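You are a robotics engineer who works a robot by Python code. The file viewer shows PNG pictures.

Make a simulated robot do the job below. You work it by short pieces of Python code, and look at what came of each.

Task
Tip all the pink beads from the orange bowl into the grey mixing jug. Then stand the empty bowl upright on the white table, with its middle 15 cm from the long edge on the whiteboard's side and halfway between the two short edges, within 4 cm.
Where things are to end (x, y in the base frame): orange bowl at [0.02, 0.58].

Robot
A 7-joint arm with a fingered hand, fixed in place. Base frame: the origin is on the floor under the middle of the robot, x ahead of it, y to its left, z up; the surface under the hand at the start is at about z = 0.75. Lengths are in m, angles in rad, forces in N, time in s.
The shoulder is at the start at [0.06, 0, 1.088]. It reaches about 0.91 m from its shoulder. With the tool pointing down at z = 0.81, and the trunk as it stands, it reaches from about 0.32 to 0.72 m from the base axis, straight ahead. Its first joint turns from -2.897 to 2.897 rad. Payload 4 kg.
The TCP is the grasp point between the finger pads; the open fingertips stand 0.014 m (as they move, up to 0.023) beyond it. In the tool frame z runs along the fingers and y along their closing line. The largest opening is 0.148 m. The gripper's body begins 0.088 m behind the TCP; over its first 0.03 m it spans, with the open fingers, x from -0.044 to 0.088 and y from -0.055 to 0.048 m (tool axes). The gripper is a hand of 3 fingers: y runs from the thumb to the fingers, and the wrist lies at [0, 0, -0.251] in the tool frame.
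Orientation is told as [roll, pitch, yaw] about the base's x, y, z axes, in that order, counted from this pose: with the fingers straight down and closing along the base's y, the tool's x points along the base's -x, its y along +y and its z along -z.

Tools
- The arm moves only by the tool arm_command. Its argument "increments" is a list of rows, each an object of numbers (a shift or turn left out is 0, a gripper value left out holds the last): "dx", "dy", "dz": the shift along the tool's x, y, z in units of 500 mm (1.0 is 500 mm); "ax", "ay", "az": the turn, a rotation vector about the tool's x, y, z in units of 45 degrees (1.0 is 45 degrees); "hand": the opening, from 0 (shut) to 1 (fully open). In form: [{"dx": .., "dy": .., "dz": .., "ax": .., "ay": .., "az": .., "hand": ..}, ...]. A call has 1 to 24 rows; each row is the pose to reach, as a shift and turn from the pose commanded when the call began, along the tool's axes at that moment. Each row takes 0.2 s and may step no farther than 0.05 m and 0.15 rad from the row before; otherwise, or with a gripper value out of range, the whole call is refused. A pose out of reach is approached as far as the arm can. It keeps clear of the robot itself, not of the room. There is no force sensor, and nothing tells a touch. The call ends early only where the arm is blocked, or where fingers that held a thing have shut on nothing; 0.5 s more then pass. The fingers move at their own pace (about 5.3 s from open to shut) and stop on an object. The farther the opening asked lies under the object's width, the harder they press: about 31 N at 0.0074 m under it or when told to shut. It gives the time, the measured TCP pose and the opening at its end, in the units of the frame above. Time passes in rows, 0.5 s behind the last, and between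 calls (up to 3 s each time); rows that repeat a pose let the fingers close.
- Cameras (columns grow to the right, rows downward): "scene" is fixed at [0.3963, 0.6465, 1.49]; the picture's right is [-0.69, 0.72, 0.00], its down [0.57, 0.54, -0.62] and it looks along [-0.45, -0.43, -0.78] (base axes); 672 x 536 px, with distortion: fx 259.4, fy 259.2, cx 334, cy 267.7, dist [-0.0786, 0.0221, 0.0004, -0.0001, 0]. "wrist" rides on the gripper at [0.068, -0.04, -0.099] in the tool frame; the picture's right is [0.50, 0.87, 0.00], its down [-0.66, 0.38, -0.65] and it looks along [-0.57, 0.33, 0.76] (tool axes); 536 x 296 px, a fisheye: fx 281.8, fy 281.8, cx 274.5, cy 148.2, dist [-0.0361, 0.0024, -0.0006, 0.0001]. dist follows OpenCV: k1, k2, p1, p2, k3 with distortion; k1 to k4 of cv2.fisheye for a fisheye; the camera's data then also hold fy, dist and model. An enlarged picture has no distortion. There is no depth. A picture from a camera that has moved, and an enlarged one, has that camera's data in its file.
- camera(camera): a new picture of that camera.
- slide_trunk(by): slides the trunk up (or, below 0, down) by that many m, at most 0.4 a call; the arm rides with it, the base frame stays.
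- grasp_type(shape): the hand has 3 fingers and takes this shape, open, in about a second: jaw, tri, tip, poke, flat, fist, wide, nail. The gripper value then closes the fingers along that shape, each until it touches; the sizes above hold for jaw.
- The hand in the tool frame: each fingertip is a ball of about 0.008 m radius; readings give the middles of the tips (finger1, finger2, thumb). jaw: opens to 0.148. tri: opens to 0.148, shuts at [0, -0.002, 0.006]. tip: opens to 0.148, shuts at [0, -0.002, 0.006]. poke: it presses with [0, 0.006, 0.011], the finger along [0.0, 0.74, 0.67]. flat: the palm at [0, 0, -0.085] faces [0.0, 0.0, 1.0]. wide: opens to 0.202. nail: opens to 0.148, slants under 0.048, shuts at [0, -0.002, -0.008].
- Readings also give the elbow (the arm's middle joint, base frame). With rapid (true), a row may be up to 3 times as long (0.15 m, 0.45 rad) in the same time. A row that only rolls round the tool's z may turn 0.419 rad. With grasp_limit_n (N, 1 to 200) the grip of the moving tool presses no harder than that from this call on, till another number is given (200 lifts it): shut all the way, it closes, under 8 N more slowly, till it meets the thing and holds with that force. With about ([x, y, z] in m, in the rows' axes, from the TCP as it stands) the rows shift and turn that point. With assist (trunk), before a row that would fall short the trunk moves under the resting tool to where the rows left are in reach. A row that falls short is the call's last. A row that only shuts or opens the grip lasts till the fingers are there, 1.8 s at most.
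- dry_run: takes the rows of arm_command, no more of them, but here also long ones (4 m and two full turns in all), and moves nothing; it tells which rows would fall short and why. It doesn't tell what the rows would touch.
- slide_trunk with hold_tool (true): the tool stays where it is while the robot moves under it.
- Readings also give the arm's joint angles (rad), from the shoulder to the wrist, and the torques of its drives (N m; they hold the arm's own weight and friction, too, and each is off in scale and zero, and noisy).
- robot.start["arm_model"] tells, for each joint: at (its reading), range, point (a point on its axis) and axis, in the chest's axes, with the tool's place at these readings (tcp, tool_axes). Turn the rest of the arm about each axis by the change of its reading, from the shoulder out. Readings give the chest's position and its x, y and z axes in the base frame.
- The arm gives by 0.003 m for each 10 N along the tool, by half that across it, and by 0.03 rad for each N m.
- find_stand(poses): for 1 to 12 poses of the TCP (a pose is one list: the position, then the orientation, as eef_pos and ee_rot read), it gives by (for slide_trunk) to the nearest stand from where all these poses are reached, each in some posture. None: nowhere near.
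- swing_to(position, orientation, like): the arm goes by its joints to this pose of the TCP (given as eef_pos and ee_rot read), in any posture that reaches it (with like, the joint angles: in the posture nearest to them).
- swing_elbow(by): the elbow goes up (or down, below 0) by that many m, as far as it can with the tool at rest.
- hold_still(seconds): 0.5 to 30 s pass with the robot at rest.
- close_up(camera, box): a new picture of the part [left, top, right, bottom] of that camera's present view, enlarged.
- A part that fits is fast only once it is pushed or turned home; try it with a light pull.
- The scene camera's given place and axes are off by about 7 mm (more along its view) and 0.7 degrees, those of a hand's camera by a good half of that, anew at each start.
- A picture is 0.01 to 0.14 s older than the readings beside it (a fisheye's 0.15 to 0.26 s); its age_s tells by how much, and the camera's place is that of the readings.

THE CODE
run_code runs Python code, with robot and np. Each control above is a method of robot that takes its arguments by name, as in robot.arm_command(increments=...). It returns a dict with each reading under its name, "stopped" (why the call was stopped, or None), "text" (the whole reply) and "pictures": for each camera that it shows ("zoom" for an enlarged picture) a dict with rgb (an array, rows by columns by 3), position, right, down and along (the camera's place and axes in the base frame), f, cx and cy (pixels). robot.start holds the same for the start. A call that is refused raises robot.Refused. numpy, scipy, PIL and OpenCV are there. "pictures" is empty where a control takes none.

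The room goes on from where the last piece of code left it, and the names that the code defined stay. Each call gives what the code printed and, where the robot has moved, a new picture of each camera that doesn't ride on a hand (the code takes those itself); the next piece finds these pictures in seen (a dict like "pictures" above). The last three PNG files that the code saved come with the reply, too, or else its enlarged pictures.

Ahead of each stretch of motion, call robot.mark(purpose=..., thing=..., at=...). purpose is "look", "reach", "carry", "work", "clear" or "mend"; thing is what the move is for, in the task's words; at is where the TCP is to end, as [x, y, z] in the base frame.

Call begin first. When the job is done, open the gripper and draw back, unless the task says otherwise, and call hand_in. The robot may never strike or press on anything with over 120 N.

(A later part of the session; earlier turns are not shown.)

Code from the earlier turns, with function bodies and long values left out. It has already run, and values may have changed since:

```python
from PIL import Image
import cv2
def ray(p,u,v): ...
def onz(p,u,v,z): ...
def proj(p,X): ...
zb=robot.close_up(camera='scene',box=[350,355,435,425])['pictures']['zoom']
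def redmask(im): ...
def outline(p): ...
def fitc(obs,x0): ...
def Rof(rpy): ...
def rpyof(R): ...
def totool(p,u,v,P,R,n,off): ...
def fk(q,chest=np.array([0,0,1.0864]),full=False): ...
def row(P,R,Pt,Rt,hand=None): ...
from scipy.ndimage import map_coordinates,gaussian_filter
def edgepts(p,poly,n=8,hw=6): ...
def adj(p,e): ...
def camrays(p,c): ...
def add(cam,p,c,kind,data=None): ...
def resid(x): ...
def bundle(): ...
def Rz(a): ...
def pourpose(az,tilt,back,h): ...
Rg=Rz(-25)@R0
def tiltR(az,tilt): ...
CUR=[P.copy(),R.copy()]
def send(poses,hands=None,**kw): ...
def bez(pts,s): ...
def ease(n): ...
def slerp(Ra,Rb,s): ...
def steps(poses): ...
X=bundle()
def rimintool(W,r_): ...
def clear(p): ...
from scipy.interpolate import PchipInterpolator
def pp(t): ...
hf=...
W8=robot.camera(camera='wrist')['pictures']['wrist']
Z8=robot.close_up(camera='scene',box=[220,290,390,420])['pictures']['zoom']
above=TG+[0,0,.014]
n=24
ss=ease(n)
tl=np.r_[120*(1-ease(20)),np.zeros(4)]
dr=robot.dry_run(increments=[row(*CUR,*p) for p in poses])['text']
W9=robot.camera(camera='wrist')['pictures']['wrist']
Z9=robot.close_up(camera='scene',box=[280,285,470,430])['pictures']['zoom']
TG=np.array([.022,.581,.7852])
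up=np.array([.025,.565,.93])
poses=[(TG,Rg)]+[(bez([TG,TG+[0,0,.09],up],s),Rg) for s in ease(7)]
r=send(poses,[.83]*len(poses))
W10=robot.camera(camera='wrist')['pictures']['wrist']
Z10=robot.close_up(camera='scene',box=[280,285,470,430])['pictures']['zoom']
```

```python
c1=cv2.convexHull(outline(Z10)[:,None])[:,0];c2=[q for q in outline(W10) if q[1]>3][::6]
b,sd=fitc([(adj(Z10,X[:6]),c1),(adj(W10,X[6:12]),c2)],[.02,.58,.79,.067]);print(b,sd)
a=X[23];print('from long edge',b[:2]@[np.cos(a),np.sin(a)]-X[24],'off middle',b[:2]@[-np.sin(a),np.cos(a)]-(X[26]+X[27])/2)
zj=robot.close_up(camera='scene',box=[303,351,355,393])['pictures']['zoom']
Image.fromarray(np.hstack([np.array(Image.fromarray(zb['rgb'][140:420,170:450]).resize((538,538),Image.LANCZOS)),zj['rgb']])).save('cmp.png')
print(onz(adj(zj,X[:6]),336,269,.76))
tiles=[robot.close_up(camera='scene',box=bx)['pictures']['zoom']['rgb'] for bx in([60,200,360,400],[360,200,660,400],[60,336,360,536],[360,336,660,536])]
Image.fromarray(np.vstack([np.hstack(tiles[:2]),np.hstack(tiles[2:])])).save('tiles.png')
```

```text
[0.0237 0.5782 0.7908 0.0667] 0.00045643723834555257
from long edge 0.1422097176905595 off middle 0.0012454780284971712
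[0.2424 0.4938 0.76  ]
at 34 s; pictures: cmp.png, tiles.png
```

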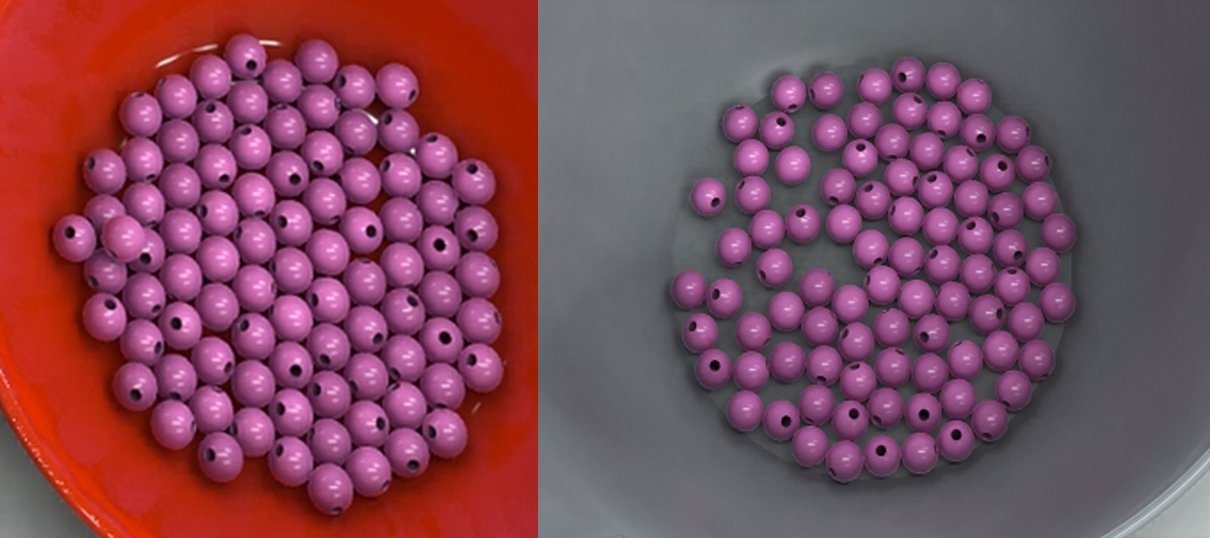

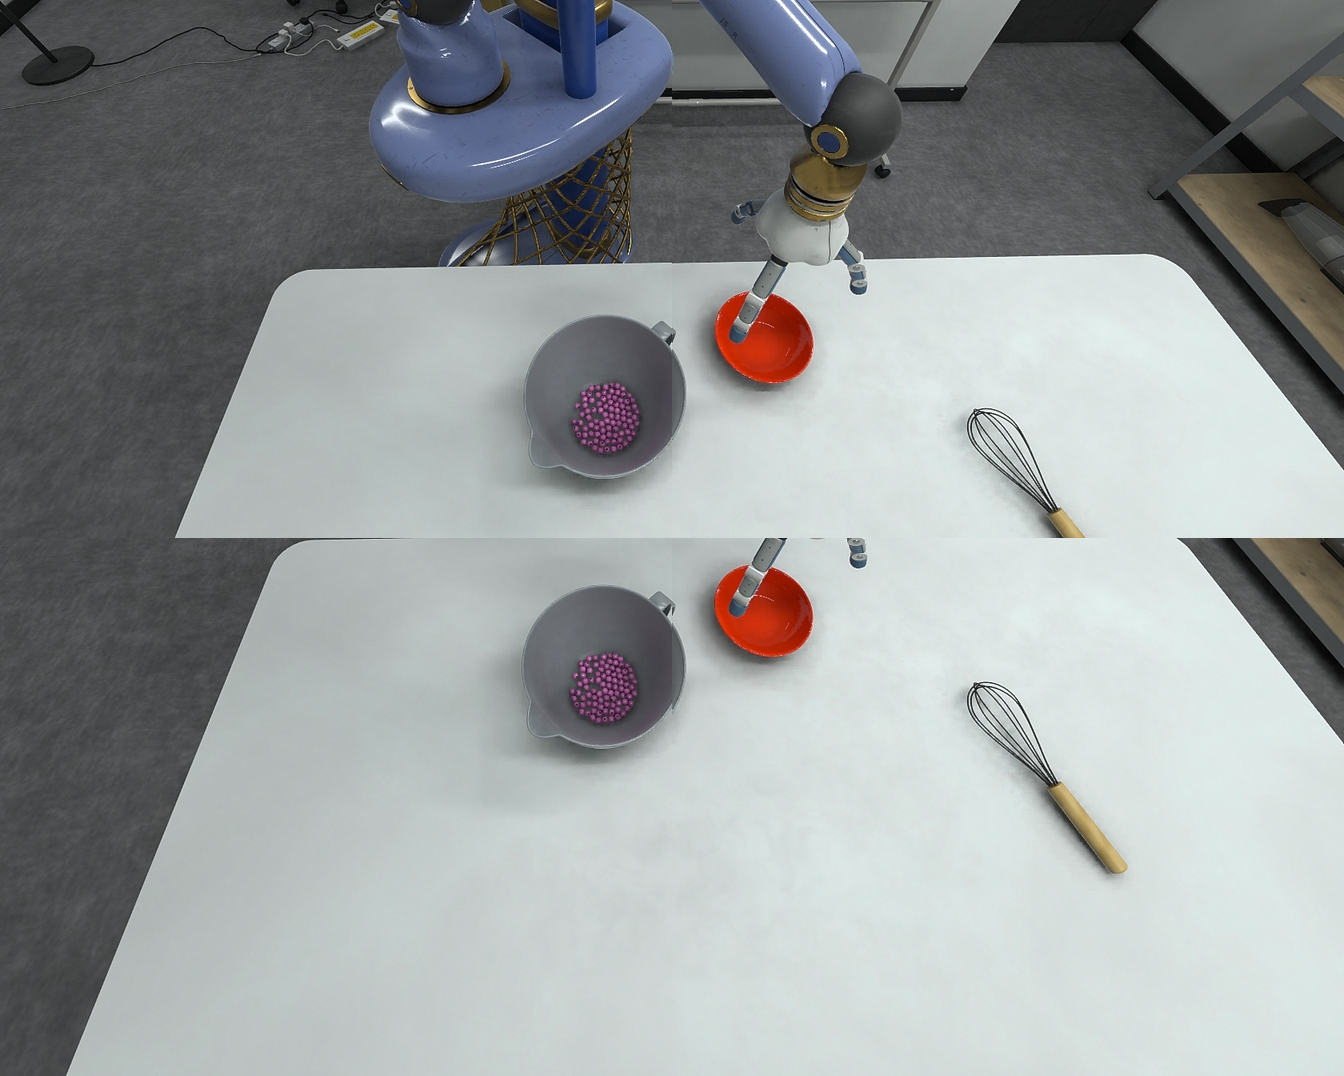

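```python
from scipy.ndimage import maximum_filter,gaussian_laplace
im=np.array(Image.open('cmp.png'));out=im.copy()
for x0_,x1_,rad in[(0,538,20),(538,1210,18)]:
    s=im[:,x0_:x1_].astype(float);g=s[...,2].copy();pink=(s[...,0]-s[...,1]>25)&(s[...,2]-s[...,1]>20)
    pink=cv2.morphologyEx(pink.astype(np.uint8),cv2.MORPH_CLOSE,np.ones((5,5)))>0
    v=-gaussian_laplace(g*pink,rad*.52);pk=np.argwhere((v==maximum_filter(v,int(rad*1.1)))&(gaussian_filter(pink*1.,6)>.5)&(v>0))
    print(len(pk))
    for y,x in pk: cv2.circle(out,(int(x+x0_),int(y)),4,(0,255,0),-1)
Image.fromarray(out).save('cnt.png')
```

```text
87
89
at 34 s; pictures: cnt.png
```

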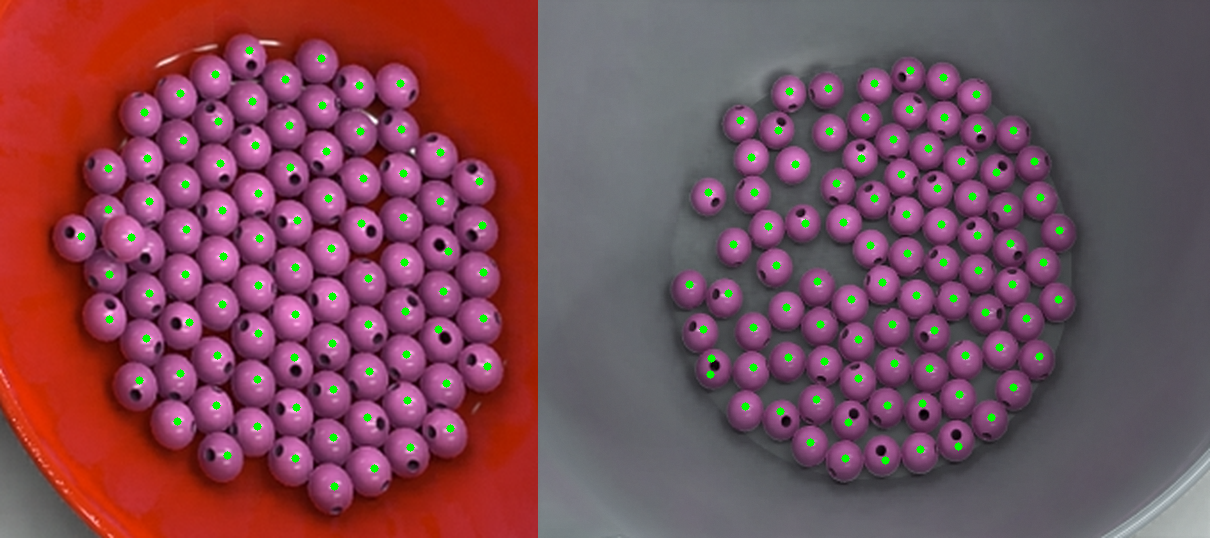

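Request:
hand_in()

```text
Handed in.
```

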